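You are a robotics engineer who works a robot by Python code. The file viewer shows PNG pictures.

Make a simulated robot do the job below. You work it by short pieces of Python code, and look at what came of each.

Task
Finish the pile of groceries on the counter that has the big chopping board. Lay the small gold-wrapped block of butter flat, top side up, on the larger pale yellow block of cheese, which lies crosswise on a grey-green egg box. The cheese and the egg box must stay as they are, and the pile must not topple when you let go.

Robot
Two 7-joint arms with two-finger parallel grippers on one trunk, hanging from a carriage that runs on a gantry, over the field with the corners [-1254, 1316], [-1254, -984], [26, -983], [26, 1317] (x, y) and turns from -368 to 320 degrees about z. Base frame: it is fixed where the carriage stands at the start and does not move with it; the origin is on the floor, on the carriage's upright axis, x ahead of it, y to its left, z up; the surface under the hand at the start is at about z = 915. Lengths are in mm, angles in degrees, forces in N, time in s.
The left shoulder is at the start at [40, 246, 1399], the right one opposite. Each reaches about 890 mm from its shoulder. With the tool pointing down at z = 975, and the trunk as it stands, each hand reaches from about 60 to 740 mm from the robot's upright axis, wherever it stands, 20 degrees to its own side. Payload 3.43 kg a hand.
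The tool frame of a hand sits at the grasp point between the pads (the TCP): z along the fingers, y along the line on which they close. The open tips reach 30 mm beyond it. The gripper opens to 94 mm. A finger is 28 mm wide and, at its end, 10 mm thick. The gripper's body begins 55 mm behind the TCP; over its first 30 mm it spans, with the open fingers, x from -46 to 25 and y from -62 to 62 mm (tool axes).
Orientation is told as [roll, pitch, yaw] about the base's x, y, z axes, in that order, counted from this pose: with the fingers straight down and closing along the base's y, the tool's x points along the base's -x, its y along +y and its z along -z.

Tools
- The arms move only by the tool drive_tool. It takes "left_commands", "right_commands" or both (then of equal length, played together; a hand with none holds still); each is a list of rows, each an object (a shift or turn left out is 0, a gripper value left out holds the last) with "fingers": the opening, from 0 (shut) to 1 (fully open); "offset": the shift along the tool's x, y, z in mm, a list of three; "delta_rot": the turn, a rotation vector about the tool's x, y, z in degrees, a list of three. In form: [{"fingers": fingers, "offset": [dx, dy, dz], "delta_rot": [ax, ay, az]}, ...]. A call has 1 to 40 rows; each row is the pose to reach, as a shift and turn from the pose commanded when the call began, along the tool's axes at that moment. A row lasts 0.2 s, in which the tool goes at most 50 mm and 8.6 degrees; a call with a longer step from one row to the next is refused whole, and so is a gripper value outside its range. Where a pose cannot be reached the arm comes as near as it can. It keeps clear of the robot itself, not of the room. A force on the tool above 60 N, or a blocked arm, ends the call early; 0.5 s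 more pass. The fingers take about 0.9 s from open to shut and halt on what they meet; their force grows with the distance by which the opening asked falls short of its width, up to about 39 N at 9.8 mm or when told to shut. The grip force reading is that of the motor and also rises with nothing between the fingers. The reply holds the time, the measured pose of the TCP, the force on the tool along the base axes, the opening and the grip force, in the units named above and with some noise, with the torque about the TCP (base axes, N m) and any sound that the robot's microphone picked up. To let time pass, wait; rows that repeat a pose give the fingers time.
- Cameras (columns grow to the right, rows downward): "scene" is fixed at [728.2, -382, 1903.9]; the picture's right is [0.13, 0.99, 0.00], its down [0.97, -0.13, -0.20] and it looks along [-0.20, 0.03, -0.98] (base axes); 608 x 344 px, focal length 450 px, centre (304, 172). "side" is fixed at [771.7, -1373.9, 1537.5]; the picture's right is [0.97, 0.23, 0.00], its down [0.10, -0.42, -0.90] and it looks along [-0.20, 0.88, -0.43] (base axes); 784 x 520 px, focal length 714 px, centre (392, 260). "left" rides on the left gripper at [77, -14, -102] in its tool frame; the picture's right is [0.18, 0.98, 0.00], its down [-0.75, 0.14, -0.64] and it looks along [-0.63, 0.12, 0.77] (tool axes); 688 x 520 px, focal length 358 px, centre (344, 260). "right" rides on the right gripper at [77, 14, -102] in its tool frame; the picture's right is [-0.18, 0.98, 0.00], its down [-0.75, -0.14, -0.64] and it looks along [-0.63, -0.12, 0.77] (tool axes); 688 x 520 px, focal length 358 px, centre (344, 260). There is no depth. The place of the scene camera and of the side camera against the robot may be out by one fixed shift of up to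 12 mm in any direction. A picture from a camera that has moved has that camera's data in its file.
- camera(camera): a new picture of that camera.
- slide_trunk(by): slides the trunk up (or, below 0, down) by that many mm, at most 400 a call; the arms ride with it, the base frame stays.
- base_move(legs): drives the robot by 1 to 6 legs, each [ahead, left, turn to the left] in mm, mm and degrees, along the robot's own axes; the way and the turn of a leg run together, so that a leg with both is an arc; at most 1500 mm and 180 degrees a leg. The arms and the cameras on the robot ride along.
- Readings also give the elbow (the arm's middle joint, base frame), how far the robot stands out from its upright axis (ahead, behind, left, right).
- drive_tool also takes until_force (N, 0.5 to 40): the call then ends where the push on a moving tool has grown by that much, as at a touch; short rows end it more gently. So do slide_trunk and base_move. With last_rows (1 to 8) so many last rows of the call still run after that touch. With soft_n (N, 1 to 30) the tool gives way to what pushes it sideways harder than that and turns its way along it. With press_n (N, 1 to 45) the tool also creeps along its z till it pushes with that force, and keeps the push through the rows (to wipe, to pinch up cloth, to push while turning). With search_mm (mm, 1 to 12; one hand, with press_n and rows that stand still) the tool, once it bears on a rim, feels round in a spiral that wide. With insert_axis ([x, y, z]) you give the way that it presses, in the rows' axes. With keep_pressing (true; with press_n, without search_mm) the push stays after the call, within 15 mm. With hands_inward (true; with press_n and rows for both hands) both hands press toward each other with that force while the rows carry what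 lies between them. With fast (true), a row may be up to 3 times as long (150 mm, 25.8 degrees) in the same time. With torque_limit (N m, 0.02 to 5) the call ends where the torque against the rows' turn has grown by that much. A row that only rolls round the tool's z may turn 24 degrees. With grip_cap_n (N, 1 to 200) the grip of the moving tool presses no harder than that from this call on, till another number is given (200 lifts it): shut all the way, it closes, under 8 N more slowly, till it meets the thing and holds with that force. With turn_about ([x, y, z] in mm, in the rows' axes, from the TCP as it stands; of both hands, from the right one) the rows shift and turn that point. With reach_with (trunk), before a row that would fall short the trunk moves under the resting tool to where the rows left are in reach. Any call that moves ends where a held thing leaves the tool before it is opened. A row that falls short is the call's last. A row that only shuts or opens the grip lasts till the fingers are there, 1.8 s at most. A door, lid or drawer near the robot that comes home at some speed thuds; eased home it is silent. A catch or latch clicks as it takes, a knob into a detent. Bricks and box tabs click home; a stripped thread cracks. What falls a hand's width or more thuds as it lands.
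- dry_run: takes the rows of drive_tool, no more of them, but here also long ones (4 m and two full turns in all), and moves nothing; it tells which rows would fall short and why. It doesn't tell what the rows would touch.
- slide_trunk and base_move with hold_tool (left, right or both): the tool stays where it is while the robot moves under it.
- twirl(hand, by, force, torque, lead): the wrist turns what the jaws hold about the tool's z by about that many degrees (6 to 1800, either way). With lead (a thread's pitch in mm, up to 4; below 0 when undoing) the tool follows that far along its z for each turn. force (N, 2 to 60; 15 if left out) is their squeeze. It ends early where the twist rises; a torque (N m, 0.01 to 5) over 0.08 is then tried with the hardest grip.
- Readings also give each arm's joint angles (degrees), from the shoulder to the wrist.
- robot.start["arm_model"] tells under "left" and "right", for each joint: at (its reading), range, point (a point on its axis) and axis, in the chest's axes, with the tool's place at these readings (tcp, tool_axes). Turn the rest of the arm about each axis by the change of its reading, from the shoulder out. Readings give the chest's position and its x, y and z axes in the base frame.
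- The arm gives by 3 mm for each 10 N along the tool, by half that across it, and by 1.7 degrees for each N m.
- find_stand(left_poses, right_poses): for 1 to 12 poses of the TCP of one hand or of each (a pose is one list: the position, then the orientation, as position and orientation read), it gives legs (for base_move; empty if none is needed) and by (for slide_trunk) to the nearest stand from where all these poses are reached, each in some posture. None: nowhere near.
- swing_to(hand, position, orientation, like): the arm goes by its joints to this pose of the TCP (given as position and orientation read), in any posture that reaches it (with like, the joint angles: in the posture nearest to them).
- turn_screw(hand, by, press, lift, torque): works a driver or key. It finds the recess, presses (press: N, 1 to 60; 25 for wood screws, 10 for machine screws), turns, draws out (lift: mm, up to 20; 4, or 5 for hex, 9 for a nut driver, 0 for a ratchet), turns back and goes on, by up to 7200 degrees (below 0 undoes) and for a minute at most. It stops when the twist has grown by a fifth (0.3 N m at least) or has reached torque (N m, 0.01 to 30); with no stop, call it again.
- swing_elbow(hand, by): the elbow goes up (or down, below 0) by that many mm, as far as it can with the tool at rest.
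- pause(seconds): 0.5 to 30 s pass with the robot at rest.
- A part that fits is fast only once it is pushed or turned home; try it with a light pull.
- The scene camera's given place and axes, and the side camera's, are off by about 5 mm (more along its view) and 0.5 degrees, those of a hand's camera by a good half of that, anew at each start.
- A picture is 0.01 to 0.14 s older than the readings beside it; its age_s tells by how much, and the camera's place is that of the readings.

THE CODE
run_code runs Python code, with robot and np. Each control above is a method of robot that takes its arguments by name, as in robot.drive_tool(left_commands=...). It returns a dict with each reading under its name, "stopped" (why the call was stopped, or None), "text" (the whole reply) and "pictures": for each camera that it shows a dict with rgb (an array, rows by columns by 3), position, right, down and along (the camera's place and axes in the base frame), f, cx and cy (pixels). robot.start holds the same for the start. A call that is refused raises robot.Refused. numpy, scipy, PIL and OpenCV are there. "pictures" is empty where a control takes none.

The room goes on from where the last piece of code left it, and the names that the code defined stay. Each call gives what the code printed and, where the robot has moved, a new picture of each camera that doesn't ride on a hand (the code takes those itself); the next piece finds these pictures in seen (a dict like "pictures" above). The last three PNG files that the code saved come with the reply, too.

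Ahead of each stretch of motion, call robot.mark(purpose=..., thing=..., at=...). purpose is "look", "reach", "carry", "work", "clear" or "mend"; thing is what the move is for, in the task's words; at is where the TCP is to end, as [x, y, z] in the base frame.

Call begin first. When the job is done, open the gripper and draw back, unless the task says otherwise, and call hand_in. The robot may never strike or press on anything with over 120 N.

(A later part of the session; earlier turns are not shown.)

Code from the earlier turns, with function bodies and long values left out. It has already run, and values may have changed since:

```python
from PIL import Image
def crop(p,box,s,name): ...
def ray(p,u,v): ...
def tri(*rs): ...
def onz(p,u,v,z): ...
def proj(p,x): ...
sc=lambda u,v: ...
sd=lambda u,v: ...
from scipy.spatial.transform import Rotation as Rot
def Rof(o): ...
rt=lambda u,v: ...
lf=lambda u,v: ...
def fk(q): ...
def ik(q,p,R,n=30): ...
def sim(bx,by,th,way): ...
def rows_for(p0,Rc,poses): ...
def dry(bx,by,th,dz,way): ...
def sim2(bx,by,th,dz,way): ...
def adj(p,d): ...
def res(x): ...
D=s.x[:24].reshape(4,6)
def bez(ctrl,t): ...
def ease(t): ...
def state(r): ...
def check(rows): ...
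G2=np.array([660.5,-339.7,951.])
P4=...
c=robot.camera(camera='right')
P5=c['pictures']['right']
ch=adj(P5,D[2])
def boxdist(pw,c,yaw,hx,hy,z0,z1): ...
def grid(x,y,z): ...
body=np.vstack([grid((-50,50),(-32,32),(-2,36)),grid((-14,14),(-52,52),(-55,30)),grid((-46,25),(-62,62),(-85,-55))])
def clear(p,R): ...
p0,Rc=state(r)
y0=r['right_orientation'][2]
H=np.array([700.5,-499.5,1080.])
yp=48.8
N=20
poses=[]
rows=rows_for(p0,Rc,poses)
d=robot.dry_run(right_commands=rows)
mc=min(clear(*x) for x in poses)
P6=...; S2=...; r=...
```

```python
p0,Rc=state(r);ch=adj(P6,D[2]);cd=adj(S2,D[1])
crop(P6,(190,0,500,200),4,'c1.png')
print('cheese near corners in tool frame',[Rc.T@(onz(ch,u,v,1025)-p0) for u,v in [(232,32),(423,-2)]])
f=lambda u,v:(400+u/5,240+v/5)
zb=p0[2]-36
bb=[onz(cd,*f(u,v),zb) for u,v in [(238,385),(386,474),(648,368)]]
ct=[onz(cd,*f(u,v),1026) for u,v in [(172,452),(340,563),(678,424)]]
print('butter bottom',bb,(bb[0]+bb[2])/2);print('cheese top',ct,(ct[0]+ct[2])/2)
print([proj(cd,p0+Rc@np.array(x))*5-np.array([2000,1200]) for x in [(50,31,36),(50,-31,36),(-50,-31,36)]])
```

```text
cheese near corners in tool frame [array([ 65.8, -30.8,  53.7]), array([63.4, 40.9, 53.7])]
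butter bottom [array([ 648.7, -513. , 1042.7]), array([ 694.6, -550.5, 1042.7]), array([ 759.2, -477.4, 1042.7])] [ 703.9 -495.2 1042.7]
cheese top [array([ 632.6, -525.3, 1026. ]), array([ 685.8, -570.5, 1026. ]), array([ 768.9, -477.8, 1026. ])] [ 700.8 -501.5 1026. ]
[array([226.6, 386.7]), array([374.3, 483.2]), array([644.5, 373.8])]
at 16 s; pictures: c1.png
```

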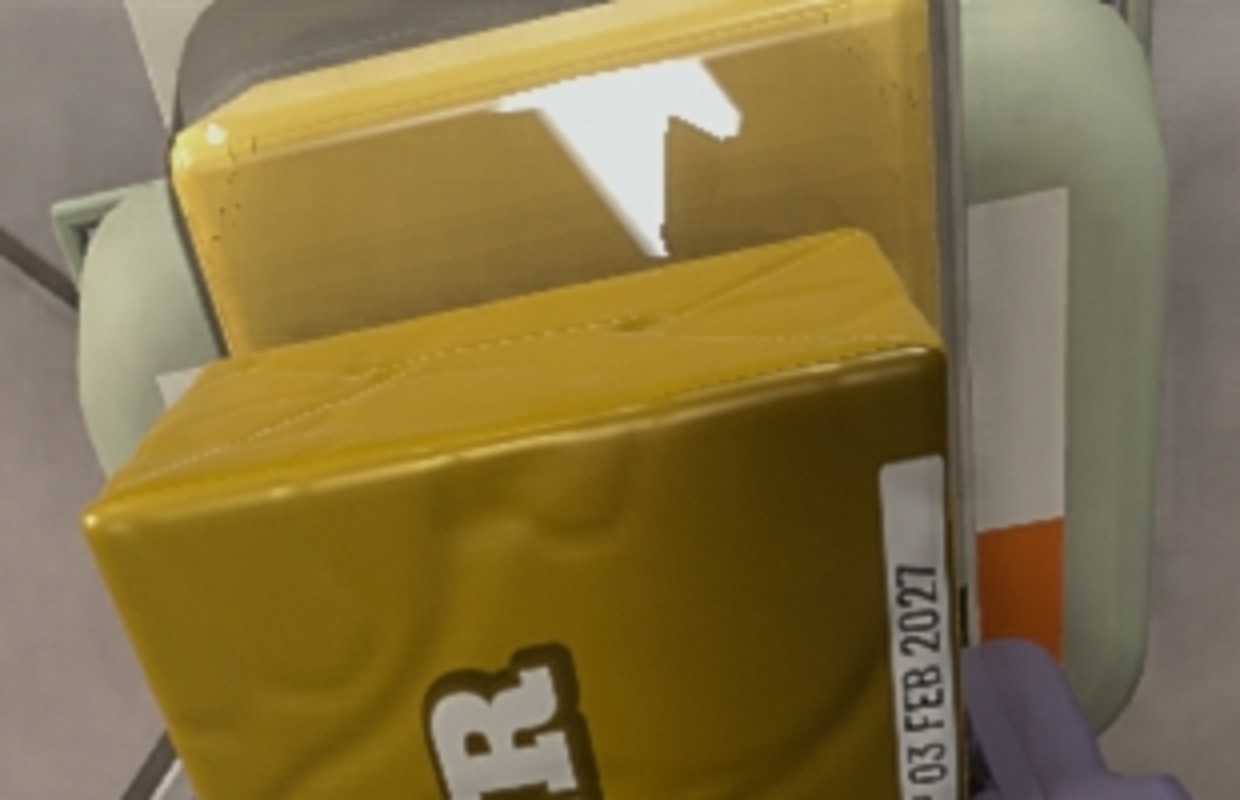

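```python
zs=[3,6.5,9.5,12,13.5,15,16.2,17.4,18.6,19.8,21,22.2,23.4]
rows=[{'offset':[2*min(1,(i+1)/3),2*min(1,(i+1)/3),z]} for i,z in enumerate(zs)]
robot.mark(purpose='carry',thing='gold-wrapped block of butter',at=[699.5,-498.5,1062])
r=robot.drive_tool(right_commands=rows,until_force=2.5);print(r['stopped']);print(r['text'])
P7=robot.camera(camera='right')['pictures']['right'];Image.fromarray(P7['rgb']).save('r7.png')
S2=robot.camera(camera='side')['pictures']['side'];crop(S2,(400,240,580,430),5,'c2.png')
```

```text
stopped in row 12 (right hand): the force on the tool changed by as much as was asked; the commanded pose now lies on the row's line, as far along as the tool got
time: 18.6
left_position: [619.3, 199.6, 1093.3]
left_orientation: [0.0, 0.0, 21.6]
left_contact_force: [0.5, 0.5, 1.0]
left_torque: [-0.02, -0.01, 0.01]
left_opening: 93.9
left_grasp_force: 0.0
left_joint angles: [65.4, -23.5, -11.1, 47.3, 1.6, -114.8, 24.4]
left_elbow: [278.6, 218.8, 1160.2]
right_position: [697.0, -499.2, 1060.4]
right_orientation: [0.0, -0.1, 49.0]
right_contact_force: [-0.3, 0.1, -2.4]
right_torque: [0.05, 0.01, 0.02]
right_opening: 66.3
right_grasp_force: 11.3
right_joint angles: [-46.9, 132.3, -9.3, 57.4, -41.5, 55.0, 72.6]
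right_elbow: [404.0, -378.8, 1393.6]
right joints allow a turn about the tool's z of: [130.0, -330.0]
trunk travel left (down, up): [-494.0, 287.0]
robot x, y, heading: [9.2, 3.3, 21.7]
stands out: [691.0, 94.0, 322.0, 774.0]
chest position: [9.7, 2.4, 1260.8]
chest axes: [[0.9291, 0.3697, -0.0001], [-0.3697, 0.9291, 0.0002], [0.0002, -0.0001, 1.0]]
stopped in row 12 (right hand): the force on the tool changed by as much as was asked; the commanded pose now lies on the row's line, as far along as the tool got
at 19 s; pictures: scene, side, r7.png, c2.png
```

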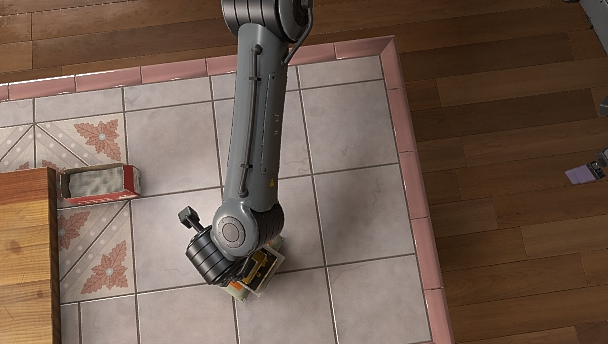

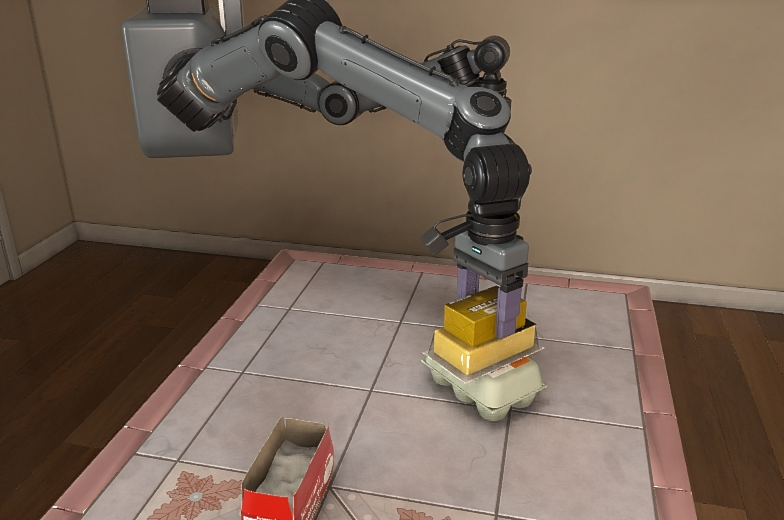

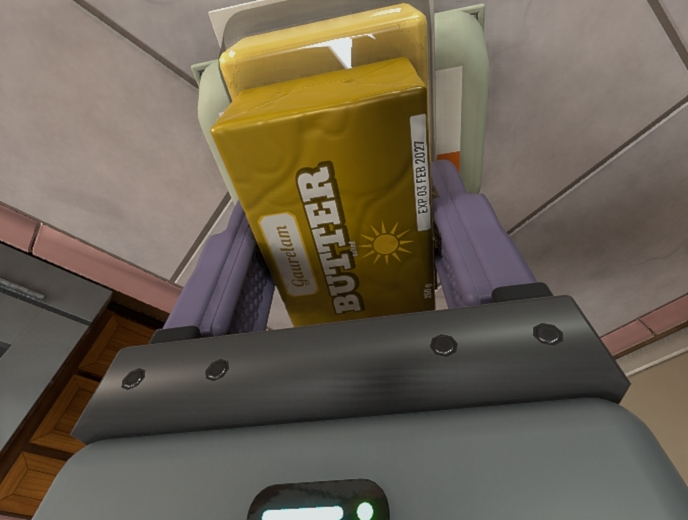

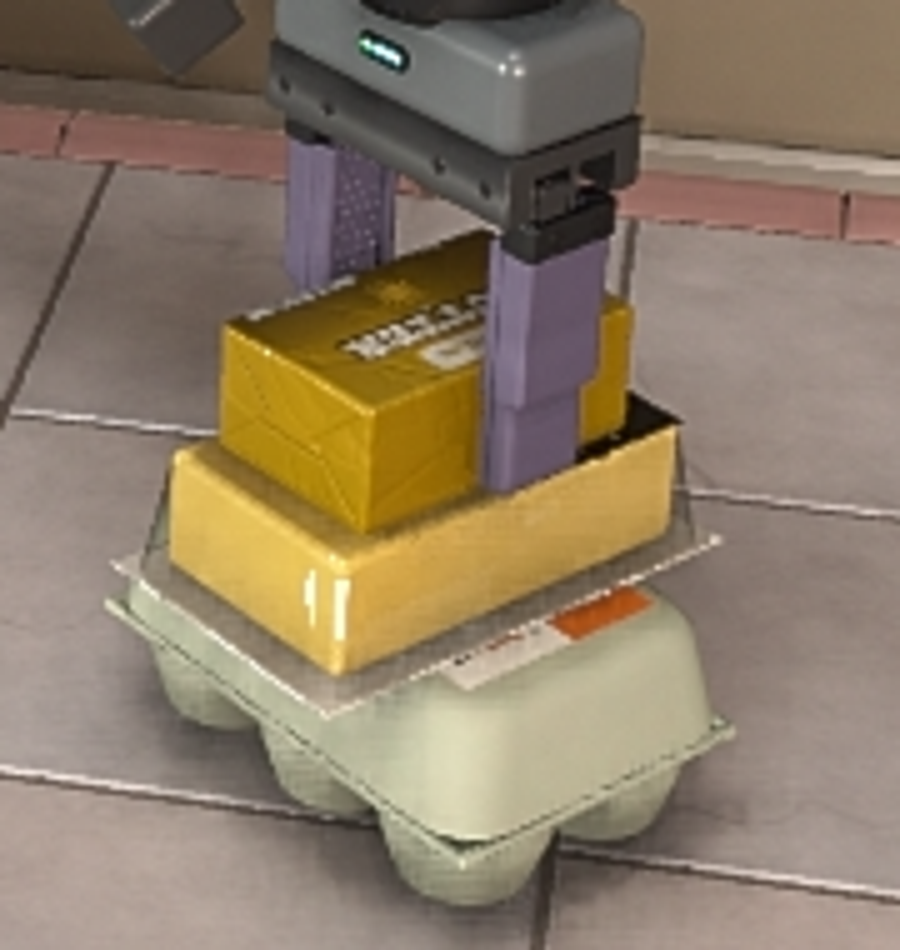

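```python
robot.mark(purpose='carry',thing='gold-wrapped block of butter',at=[697,-499.2,1059.3])
r=robot.drive_tool(right_commands=[{'offset':[0,0,1.1]}]*3)
print(r['right_position'],r['right_contact_force'],r.get('right_mean force'),r['stopped'])
fz=r.get('right_mean force',r['right_contact_force'])[2]
if fz>-1.3 and r['right_contact_force'][2]>-1.5:
    p0,Rc=state(r);Rk=Rc
    E=p0+np.array([-45,10,125.])
    poses=[(p0,Rk,0.8),(p0,Rk,0.92),(p0,Rk,1.0)]
    N=9
    for i in range(1,N+1):
        t=i/N;s=ease(np.clip((t-0.42)/0.58,0,1))
        poses.append((np.r_[p0[:2]+(E[:2]-p0[:2])*s,p0[2]+125*ease(t)],Rk,1.0))
    rows=rows_for(p0,Rc,poses);check(rows)
    d=robot.dry_run(right_commands=rows);print(d['text'])
    if 'every row is in reach' in d['text']:
        robot.mark(purpose='clear',thing='gold-wrapped block of butter',at=E.tolist())
        r=robot.drive_tool(right_commands=rows);print(r['text'])
P8=robot.camera(camera='right')['pictures']['right'];Image.fromarray(P8['rgb']).save('r8.png')
S2=robot.camera(camera='side')['pictures']['side'];crop(S2,(400,240,580,430),5,'c2.png')
```

```text
[697.9, -500.3, 1060.1] [-1.1, 0.8, 0.0] [-0.95, 0.0, 0.32] None
max step 22.8 0.0
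every row is in reach
time: 23.0
left_position: [619.4, 199.5, 1093.3]
left_orientation: [0.0, 0.0, 21.6]
left_contact_force: [0.4, -0.3, 0.0]
left_torque: [-0.01, -0.03, 0.0]
left_opening: 93.9
left_grasp_force: 0.1
left_joint angles: [65.4, -23.5, -11.1, 47.2, 1.6, -114.8, 24.4]
left_elbow: [278.6, 218.8, 1160.2]
right_position: [653.1, -490.3, 1182.2]
right_orientation: [0.1, -0.1, 49.0]
right_contact_force: [0.5, -0.4, 0.0]
right_torque: [0.01, 0.01, -0.02]
right_opening: 93.8
right_grasp_force: 0.0
right_joint angles: [-26.6, 139.7, -19.7, 67.4, -52.1, 60.1, 66.1]
right_elbow: [350.1, -371.8, 1472.4]
right joints allow a turn about the tool's z of: [130.0, -260.0]
trunk travel left (down, up): [-494.0, 287.0]
robot x, y, heading: [9.2, 3.3, 21.7]
stands out: [691.0, 94.0, 322.0, 756.0]
chest position: [9.8, 2.3, 1260.8]
chest axes: [[0.9291, 0.3697, -0.0001], [-0.3697, 0.9291, 0.0], [0.0001, 0.0, 1.0]]
at 23 s; pictures: scene, side, r8.png, c2.png
```

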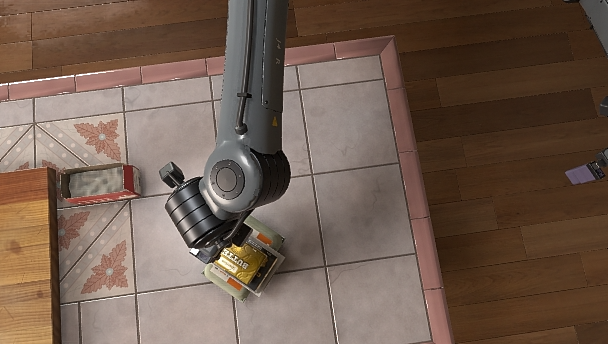

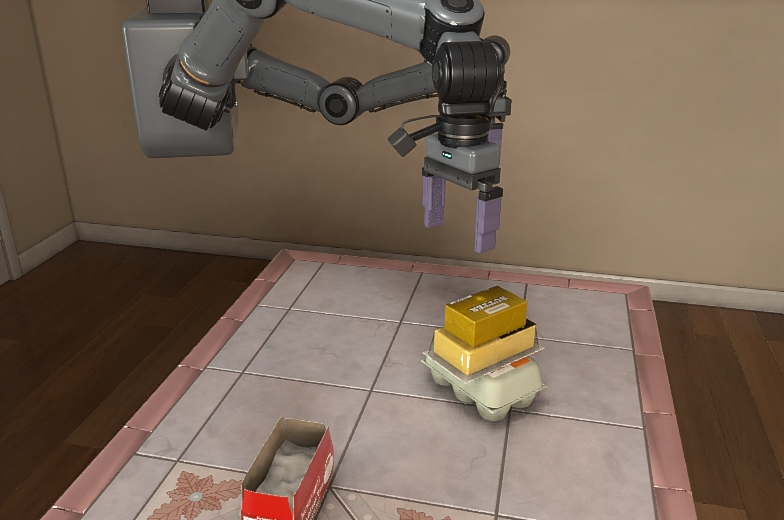

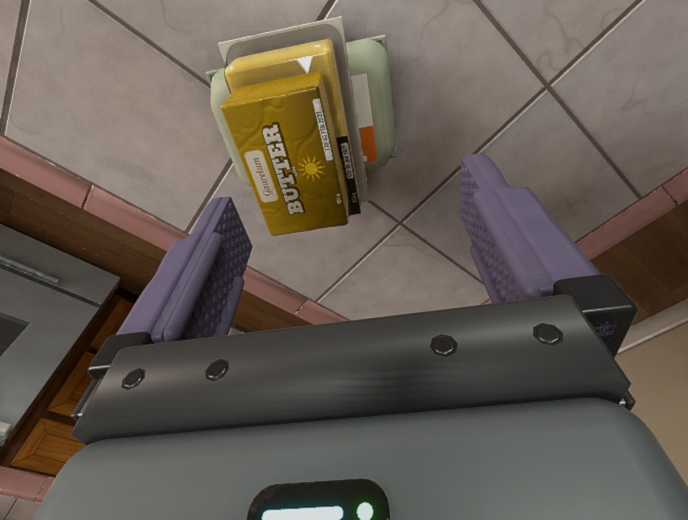

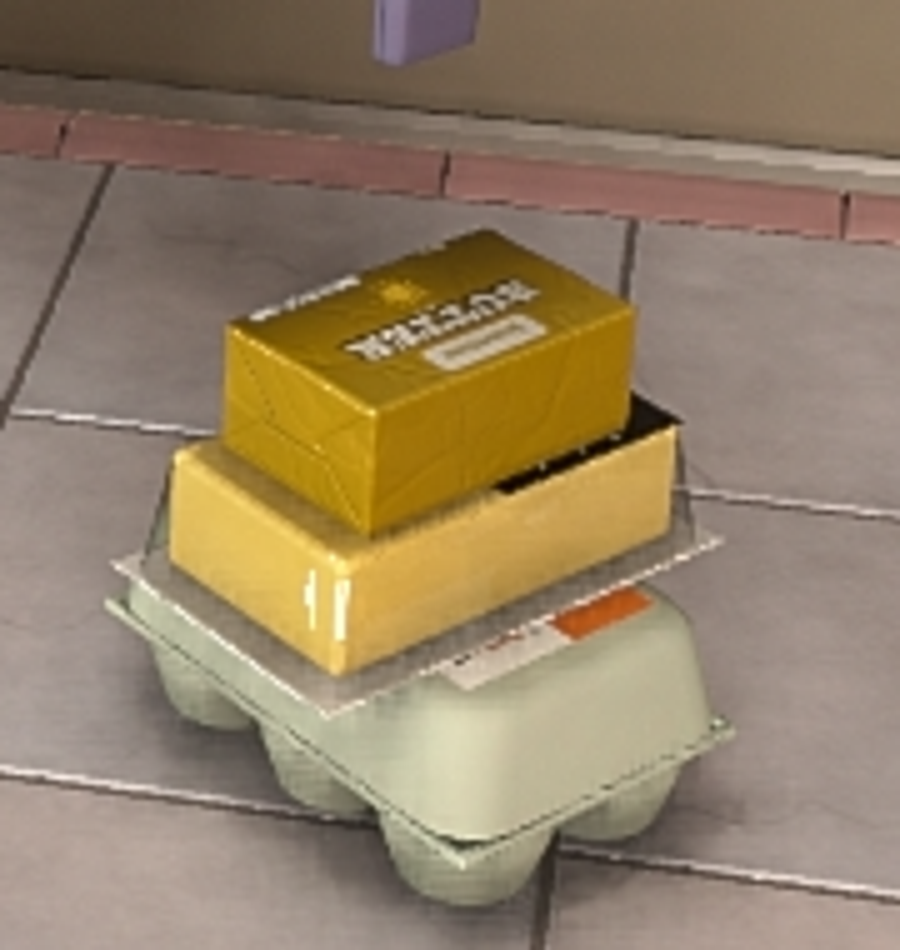

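Request:
hand_in()

```text
Handed in.
```

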